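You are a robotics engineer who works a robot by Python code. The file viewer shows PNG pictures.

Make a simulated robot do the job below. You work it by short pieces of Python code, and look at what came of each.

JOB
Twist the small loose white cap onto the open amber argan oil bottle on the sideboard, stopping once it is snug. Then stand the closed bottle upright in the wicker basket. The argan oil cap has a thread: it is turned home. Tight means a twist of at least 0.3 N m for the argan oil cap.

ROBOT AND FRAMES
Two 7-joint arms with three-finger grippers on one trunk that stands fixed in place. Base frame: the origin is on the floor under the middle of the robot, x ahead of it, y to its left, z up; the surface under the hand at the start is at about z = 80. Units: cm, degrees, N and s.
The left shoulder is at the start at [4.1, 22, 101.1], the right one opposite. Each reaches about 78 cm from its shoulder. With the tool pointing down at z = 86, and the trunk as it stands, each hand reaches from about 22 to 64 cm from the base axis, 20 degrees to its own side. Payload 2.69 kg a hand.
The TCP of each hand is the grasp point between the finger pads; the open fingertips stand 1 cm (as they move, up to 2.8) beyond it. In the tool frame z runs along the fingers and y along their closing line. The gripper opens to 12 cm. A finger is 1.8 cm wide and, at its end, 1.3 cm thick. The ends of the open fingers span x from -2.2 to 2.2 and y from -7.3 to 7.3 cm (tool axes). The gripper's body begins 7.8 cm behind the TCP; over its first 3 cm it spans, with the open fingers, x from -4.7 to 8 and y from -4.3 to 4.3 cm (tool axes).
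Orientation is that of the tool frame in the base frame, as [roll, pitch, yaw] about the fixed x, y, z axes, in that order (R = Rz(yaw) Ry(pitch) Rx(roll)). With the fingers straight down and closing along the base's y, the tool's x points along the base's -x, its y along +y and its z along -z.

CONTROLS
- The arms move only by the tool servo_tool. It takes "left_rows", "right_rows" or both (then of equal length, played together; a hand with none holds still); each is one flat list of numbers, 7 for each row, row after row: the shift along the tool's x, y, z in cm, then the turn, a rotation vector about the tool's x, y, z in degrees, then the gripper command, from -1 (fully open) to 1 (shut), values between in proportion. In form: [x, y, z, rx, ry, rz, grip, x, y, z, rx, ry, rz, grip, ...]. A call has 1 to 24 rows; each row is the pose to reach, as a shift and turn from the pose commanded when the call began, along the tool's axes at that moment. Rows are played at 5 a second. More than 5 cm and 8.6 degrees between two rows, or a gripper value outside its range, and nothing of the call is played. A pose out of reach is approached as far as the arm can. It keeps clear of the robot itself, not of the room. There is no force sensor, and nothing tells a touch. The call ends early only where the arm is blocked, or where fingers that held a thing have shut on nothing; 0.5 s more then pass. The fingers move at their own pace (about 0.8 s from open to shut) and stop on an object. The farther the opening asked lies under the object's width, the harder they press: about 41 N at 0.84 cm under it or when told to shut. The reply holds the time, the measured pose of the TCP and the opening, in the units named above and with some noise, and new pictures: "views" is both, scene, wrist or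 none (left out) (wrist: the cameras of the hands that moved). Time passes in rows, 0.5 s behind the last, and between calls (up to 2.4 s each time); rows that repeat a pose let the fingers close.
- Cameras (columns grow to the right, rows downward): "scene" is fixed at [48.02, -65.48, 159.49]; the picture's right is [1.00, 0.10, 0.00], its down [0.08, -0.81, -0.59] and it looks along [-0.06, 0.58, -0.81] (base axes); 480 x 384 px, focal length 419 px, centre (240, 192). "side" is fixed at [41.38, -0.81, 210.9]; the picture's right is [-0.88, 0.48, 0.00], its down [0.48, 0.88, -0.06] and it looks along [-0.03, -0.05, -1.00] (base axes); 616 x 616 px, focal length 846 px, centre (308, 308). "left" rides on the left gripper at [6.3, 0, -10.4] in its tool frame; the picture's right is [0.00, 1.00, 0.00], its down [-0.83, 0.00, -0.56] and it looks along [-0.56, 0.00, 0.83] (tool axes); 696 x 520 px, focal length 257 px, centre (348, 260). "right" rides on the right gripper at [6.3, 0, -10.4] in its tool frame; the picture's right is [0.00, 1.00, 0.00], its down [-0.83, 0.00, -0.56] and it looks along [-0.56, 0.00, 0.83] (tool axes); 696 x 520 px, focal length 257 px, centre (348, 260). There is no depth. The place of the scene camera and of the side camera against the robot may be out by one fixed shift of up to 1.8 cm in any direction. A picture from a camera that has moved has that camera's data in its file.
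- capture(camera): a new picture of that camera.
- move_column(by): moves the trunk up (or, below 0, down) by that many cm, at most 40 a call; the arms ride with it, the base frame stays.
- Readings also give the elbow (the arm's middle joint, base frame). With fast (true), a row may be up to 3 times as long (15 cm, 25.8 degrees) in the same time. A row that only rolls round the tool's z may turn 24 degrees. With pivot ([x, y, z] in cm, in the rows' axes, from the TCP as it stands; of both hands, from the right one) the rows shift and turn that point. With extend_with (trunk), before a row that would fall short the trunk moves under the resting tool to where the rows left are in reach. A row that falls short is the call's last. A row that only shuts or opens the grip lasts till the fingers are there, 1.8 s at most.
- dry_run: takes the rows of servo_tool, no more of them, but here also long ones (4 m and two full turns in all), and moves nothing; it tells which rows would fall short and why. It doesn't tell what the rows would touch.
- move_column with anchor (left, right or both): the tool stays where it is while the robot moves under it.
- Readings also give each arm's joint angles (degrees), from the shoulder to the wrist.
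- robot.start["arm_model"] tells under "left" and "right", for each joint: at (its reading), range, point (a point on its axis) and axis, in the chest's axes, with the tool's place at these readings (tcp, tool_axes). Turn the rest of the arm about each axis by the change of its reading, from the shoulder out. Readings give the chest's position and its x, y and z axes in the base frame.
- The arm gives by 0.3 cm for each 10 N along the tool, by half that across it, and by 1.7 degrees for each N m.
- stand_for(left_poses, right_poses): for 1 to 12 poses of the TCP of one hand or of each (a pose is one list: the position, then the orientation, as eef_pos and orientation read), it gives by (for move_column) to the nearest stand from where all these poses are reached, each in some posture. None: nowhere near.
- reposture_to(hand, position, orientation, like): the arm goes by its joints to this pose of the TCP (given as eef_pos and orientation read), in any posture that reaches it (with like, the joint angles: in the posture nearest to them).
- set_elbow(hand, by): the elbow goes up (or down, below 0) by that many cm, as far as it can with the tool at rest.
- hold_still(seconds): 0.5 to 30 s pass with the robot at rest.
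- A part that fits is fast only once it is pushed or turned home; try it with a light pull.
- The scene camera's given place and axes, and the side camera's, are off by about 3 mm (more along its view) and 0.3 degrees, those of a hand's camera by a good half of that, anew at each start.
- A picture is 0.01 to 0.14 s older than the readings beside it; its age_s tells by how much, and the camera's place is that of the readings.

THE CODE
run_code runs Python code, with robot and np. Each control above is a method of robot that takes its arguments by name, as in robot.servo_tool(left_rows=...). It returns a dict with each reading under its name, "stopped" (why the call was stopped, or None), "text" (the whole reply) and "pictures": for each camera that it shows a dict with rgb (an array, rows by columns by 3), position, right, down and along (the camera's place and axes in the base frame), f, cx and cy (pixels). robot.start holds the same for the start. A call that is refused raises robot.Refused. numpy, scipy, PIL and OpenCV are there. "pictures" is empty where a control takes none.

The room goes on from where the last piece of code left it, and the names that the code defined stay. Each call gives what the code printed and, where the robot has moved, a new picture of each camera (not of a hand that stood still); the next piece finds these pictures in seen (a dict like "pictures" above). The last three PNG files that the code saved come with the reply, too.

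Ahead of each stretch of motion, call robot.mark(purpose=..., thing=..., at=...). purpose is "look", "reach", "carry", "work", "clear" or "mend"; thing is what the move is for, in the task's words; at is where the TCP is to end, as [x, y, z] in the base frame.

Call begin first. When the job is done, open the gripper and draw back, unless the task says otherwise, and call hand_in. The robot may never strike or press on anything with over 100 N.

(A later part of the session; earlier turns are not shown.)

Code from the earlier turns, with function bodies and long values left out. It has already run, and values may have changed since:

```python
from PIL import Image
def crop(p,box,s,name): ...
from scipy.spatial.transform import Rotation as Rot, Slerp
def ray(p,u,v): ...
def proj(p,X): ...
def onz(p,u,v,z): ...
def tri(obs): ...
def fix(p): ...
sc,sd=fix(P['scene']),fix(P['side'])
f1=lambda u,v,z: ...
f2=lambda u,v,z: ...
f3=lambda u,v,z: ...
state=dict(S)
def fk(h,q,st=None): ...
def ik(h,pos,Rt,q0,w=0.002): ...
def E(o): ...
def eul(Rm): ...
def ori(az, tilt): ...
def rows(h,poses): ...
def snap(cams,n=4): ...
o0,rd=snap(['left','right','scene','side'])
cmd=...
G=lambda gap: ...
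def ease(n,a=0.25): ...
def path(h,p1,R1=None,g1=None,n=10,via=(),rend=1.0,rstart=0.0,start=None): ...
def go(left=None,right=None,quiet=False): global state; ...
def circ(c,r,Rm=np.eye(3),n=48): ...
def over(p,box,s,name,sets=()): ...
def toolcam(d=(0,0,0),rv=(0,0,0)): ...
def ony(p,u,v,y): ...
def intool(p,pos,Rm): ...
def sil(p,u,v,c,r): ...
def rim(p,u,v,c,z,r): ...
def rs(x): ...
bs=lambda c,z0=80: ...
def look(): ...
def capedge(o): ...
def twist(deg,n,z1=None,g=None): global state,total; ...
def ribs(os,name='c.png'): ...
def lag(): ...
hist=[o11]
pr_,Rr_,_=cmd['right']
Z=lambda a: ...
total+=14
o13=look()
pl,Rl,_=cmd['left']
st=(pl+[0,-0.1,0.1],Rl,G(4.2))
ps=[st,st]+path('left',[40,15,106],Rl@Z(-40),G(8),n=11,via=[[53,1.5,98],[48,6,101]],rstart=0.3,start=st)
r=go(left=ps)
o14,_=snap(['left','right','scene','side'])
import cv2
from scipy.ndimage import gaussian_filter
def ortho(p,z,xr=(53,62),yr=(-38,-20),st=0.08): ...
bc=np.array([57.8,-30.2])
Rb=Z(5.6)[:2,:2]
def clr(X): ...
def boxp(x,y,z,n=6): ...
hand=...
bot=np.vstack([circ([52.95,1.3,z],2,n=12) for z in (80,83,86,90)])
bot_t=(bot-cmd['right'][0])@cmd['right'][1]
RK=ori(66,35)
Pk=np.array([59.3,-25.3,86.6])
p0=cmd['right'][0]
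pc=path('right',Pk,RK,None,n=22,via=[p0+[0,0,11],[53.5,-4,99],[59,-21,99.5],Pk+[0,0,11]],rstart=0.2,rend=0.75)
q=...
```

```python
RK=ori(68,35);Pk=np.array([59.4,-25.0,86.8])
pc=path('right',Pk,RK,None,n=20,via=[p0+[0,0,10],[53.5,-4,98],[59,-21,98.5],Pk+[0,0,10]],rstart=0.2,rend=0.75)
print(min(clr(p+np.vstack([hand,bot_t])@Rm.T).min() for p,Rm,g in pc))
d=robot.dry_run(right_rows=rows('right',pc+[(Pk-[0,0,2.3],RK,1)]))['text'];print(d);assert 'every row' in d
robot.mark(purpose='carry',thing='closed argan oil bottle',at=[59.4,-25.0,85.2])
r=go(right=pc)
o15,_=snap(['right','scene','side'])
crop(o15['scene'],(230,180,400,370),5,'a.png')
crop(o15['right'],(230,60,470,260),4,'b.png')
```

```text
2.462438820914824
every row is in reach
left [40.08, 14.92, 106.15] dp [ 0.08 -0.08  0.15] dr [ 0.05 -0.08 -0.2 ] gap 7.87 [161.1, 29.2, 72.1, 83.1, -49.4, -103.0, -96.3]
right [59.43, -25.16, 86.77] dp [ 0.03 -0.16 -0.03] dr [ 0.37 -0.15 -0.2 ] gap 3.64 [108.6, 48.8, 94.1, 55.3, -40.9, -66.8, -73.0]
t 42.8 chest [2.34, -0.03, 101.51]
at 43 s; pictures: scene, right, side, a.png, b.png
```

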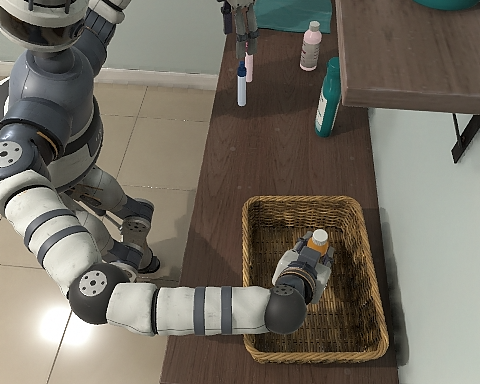

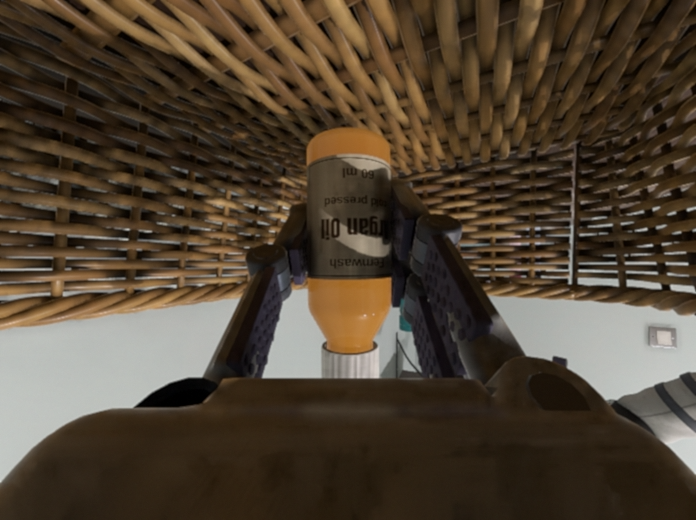

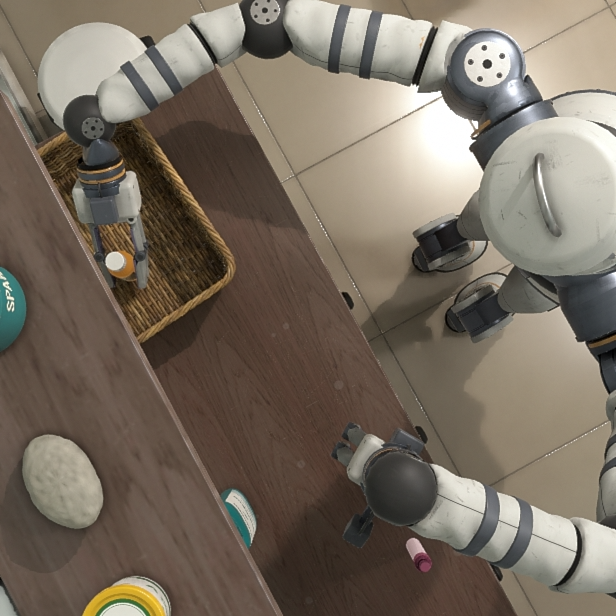

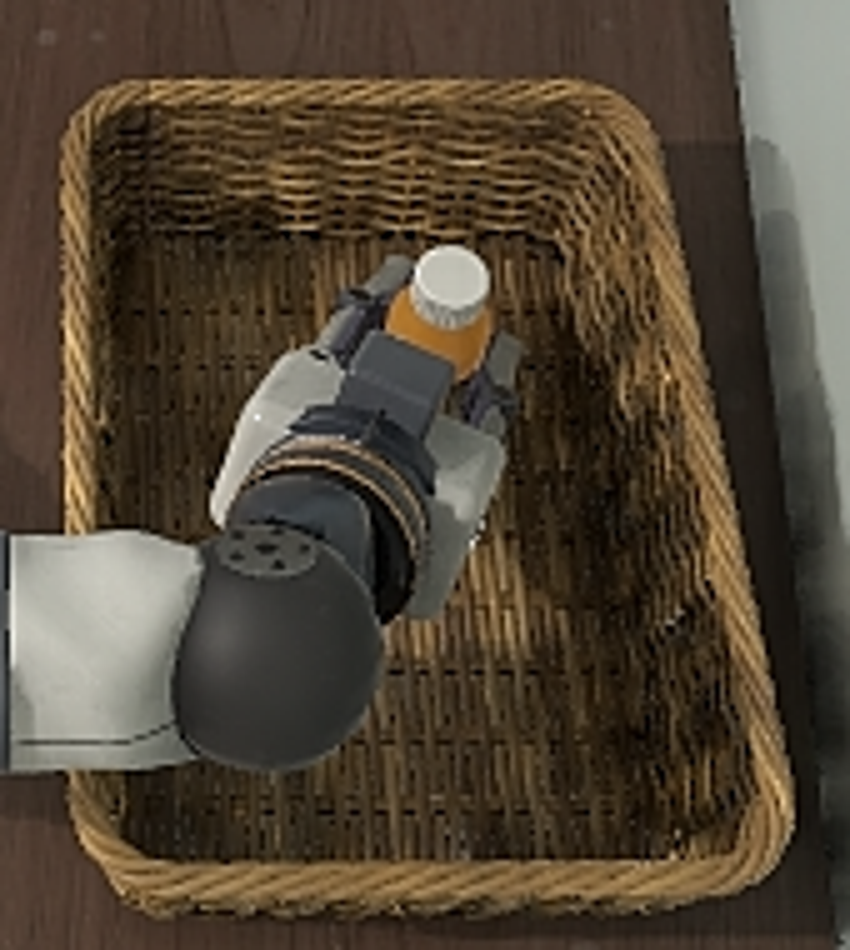

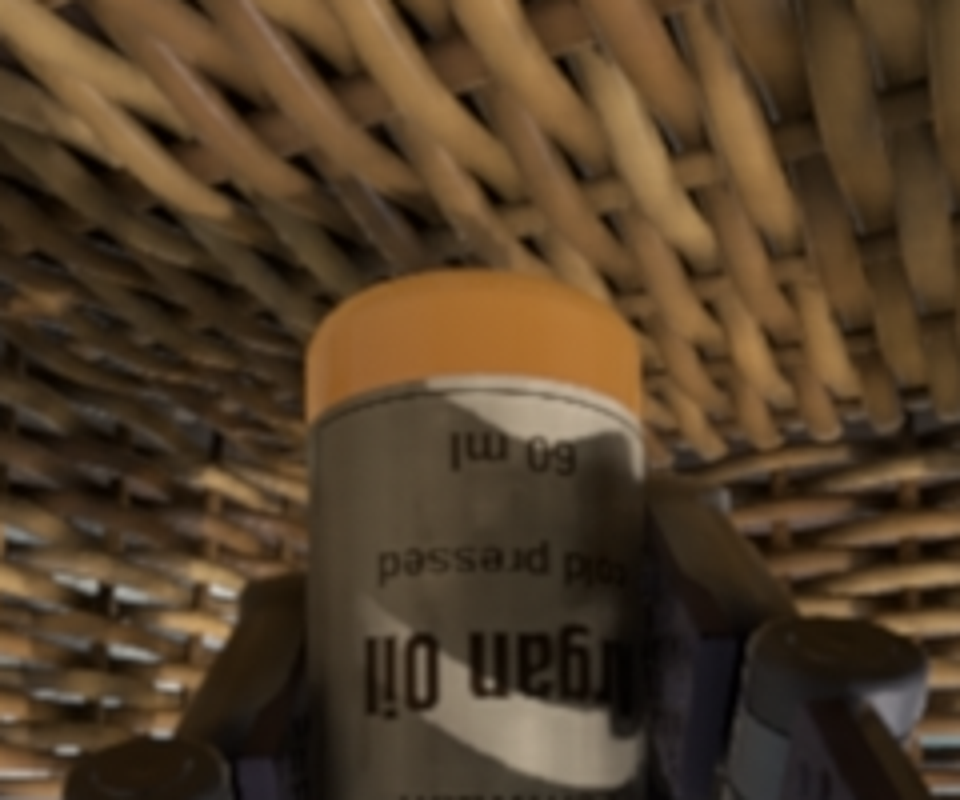

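```python
for z in (80,80.5,81,81.5): print(z,onz(o15['right'],435,169,z).round(1),onz(o15['right'],500,160,z).round(1),onz(sc,300,227.3,z).round(1),onz(sc,315,227.3,z).round(1))
R4=o14['right'];print(R4['position'],o15['right']['position'])
print(tri([(R4,349,128.3),(R4,349,128.3)]) if 0 else '', [onz(R4,349,128.3,z).round(1) for z in (79.7,80,80.3)])
```

```text
80 [ 56.1 -15.   80. ] [ 51.7 -15.1  80. ] [ 57.1 -15.9  80. ] [ 60.5 -15.6  80. ]
80.5 [ 56.  -16.4  80.5] [ 51.9 -16.5  80.5] [ 57.1 -16.2  80.5] [ 60.4 -15.9  80.5]
81 [ 56.  -17.8  81. ] [ 52.1 -17.9  81. ] [ 57.  -16.5  81. ] [ 60.3 -16.2  81. ]
81.5 [ 55.9 -19.2  81.5] [ 52.3 -19.3  81.5] [ 57.  -16.8  81.5] [ 60.2 -16.5  81.5]
[43.47 -6.6  85.39] [ 54.9  -36.37  87.6 ]
 [array([51.5,  0.2, 79.7]), array([51.1, -0.2, 80. ]), array([50.6, -0.5, 80.3])]
at 43 s; pictures: none, as the robot has not moved
```

```python
robot.mark(purpose='carry',thing='closed argan oil bottle',at=[59.4,-25.0,85.0])
r=go(right=path('right',[59.4,-25.0,85.0],n=5))
o16,_=snap(['right'])
crop(o16['right'],(230,60,470,260),4,'b.png');print(o16['right']['position'],fk('right',r['right_joint angles'])[0])
```

```text
left [40.07, 14.9, 106.11] dp [ 0.07 -0.1   0.11] dr [ 0.05 -0.08 -0.2 ] gap 7.87 [161.1, 29.2, 72.1, 83.2, -49.4, -103.0, -96.3]
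right [59.51, -24.94, 85.33] dp [0.11 0.06 0.33] dr [ 0.44 -0.24 -0.18] gap 3.64 [107.0, 48.4, 93.9, 54.8, -40.2, -65.6, -74.6]
t 44.1 chest [2.29, -0.02, 101.53]
[ 54.92 -36.16  86.04] [ 59.39439202 -24.96780565  85.49942738]
at 44 s; pictures: scene, right, side, b.png
```

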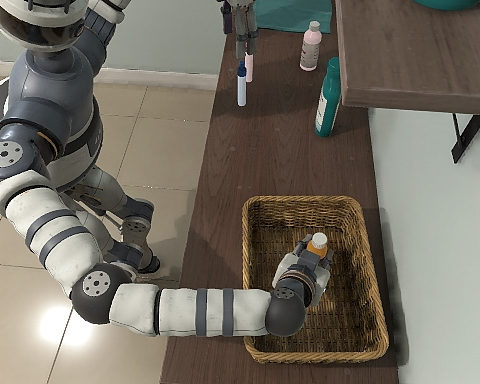

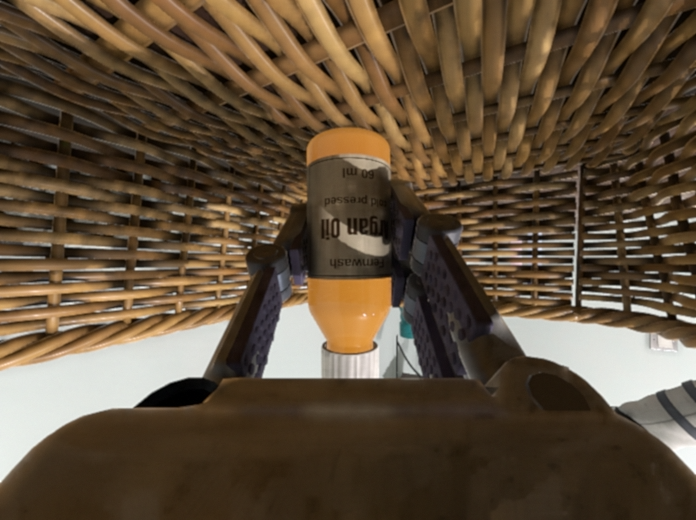

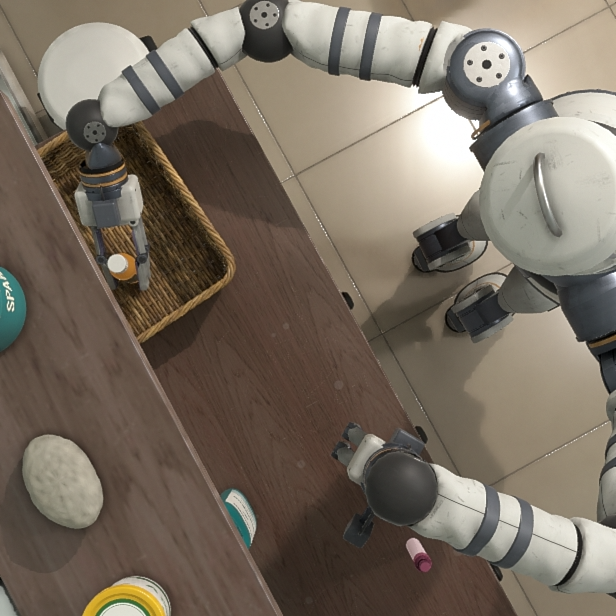

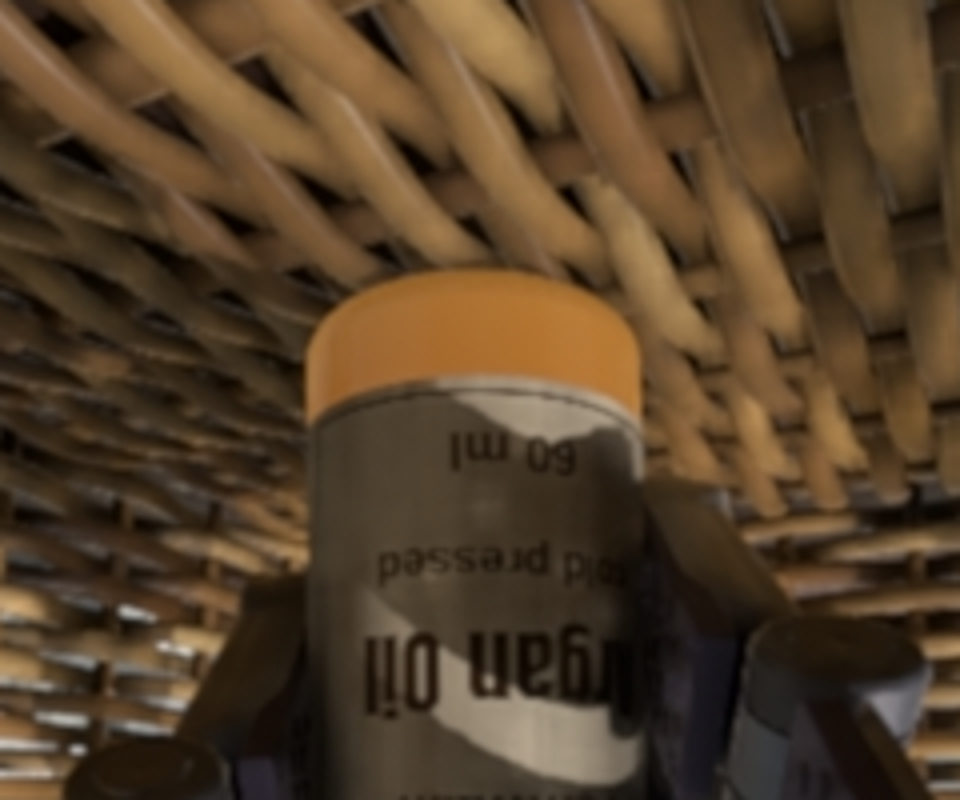

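```python
pe=np.array([52,-26,104.]);p1=np.array([59.42,-24.98,85.3])
robot.mark(purpose='clear',thing='closed argan oil bottle',at=pe.tolist())
st=(p1,RK,G(7))
ps=[(p1,RK,G(3.6)),(p1,RK,G(7))]+path('right',pe,ori(55,40),G(8),n=12,via=[p1+[0,0,10],p1+[0,0,17]],rstart=0.55,start=st)
print(min(clr(p+hand@Rm.T).min() for p,Rm,g in ps))
d=robot.dry_run(right_rows=rows('right',ps))['text'];print(d);assert 'every row' in d
r=go(right=ps)
o17,_=snap(['right','scene','side'])
crop(o17['scene'],(230,180,400,370),5,'a.png')
crop(o17['side'],(60,200,200,340),6,'b.png')
```

```text
2.2405826149199948
every row is in reach
left [40.1, 14.89, 106.1] dp [ 0.1  -0.11  0.1 ] dr [ 0.05 -0.08 -0.2 ] gap 7.87 [161.3, 29.1, 72.2, 83.0, -49.3, -103.2, -96.3]
right [51.81, -26.0, 104.12] dp [-0.19  0.    0.12] dr [ 0.13 -0.17  0.02] gap 7.91 [138.5, 63.3, 88.2, 84.1, -54.1, -69.3, -32.0]
t 47.7 chest [2.43, -0.11, 101.37]
at 48 s; pictures: scene, right, side, a.png, b.png
```

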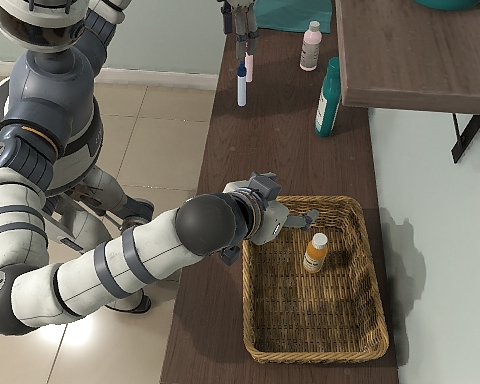

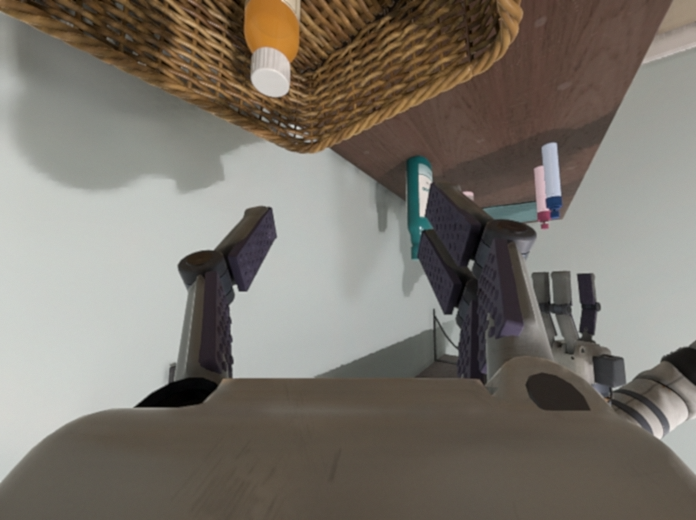

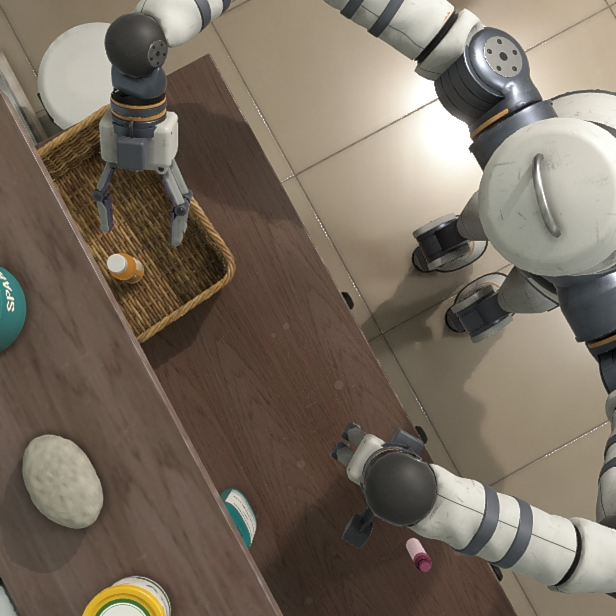

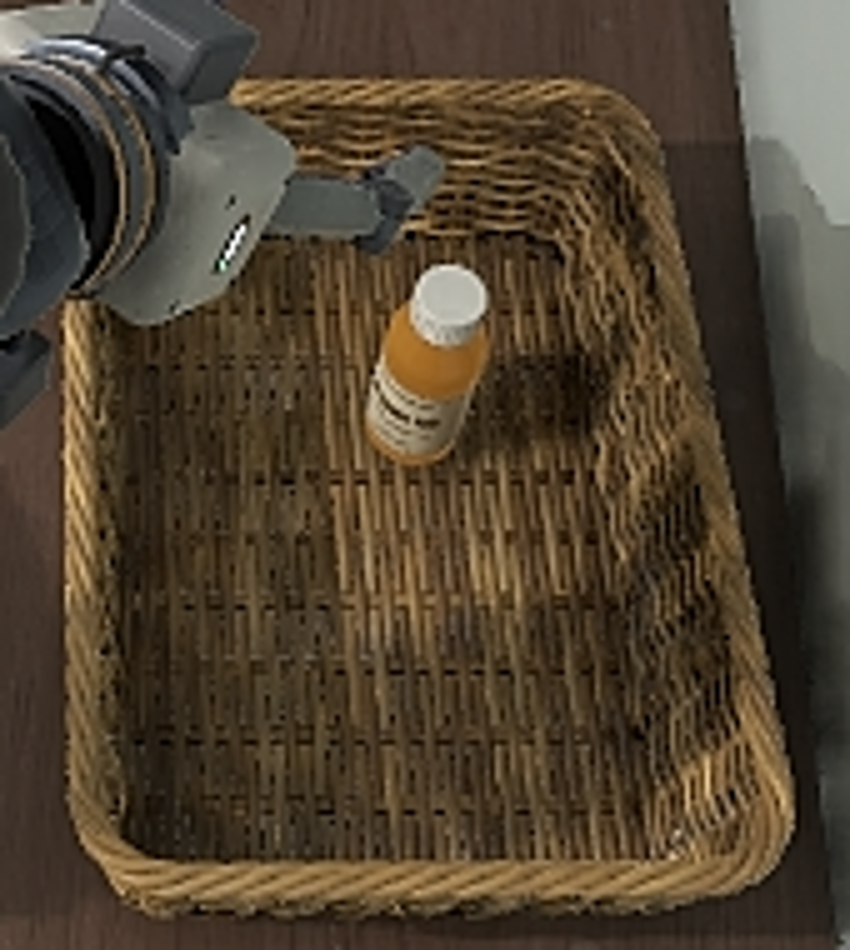

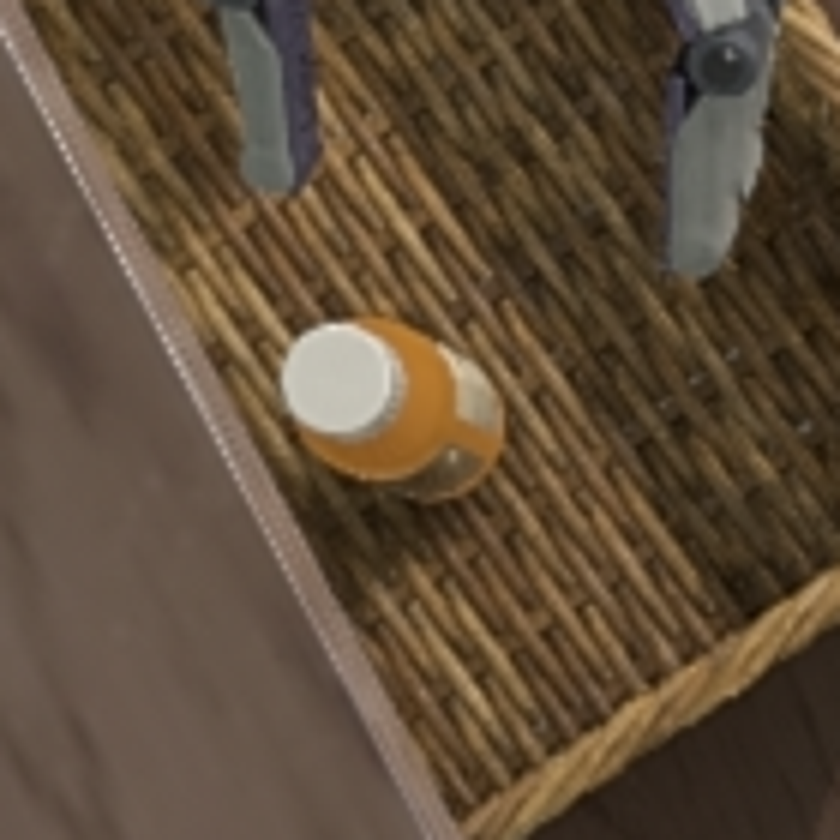

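```python
T,res=tri([(sc,230+451/5,180+295/5),(sd,60+338/6,200+378/6)]);Bt=onz(sd,60+431/6,200+428/6,81.0)
print(T,res,Bt.round(2),'lean',np.degrees(np.arctan2(np.linalg.norm((T-Bt)[:2]),T[2]-Bt[2])).round(1))
```

```text
[ 59.5  -25.18  91.53] [[-0.9, -0.1], [-1.1, 0.6]] [ 59.37 -25.08  81.  ] lean 0.9
at 48 s; pictures: none, as the robot has not moved
```

Request:
hand_in()

```text
Handed in.
```

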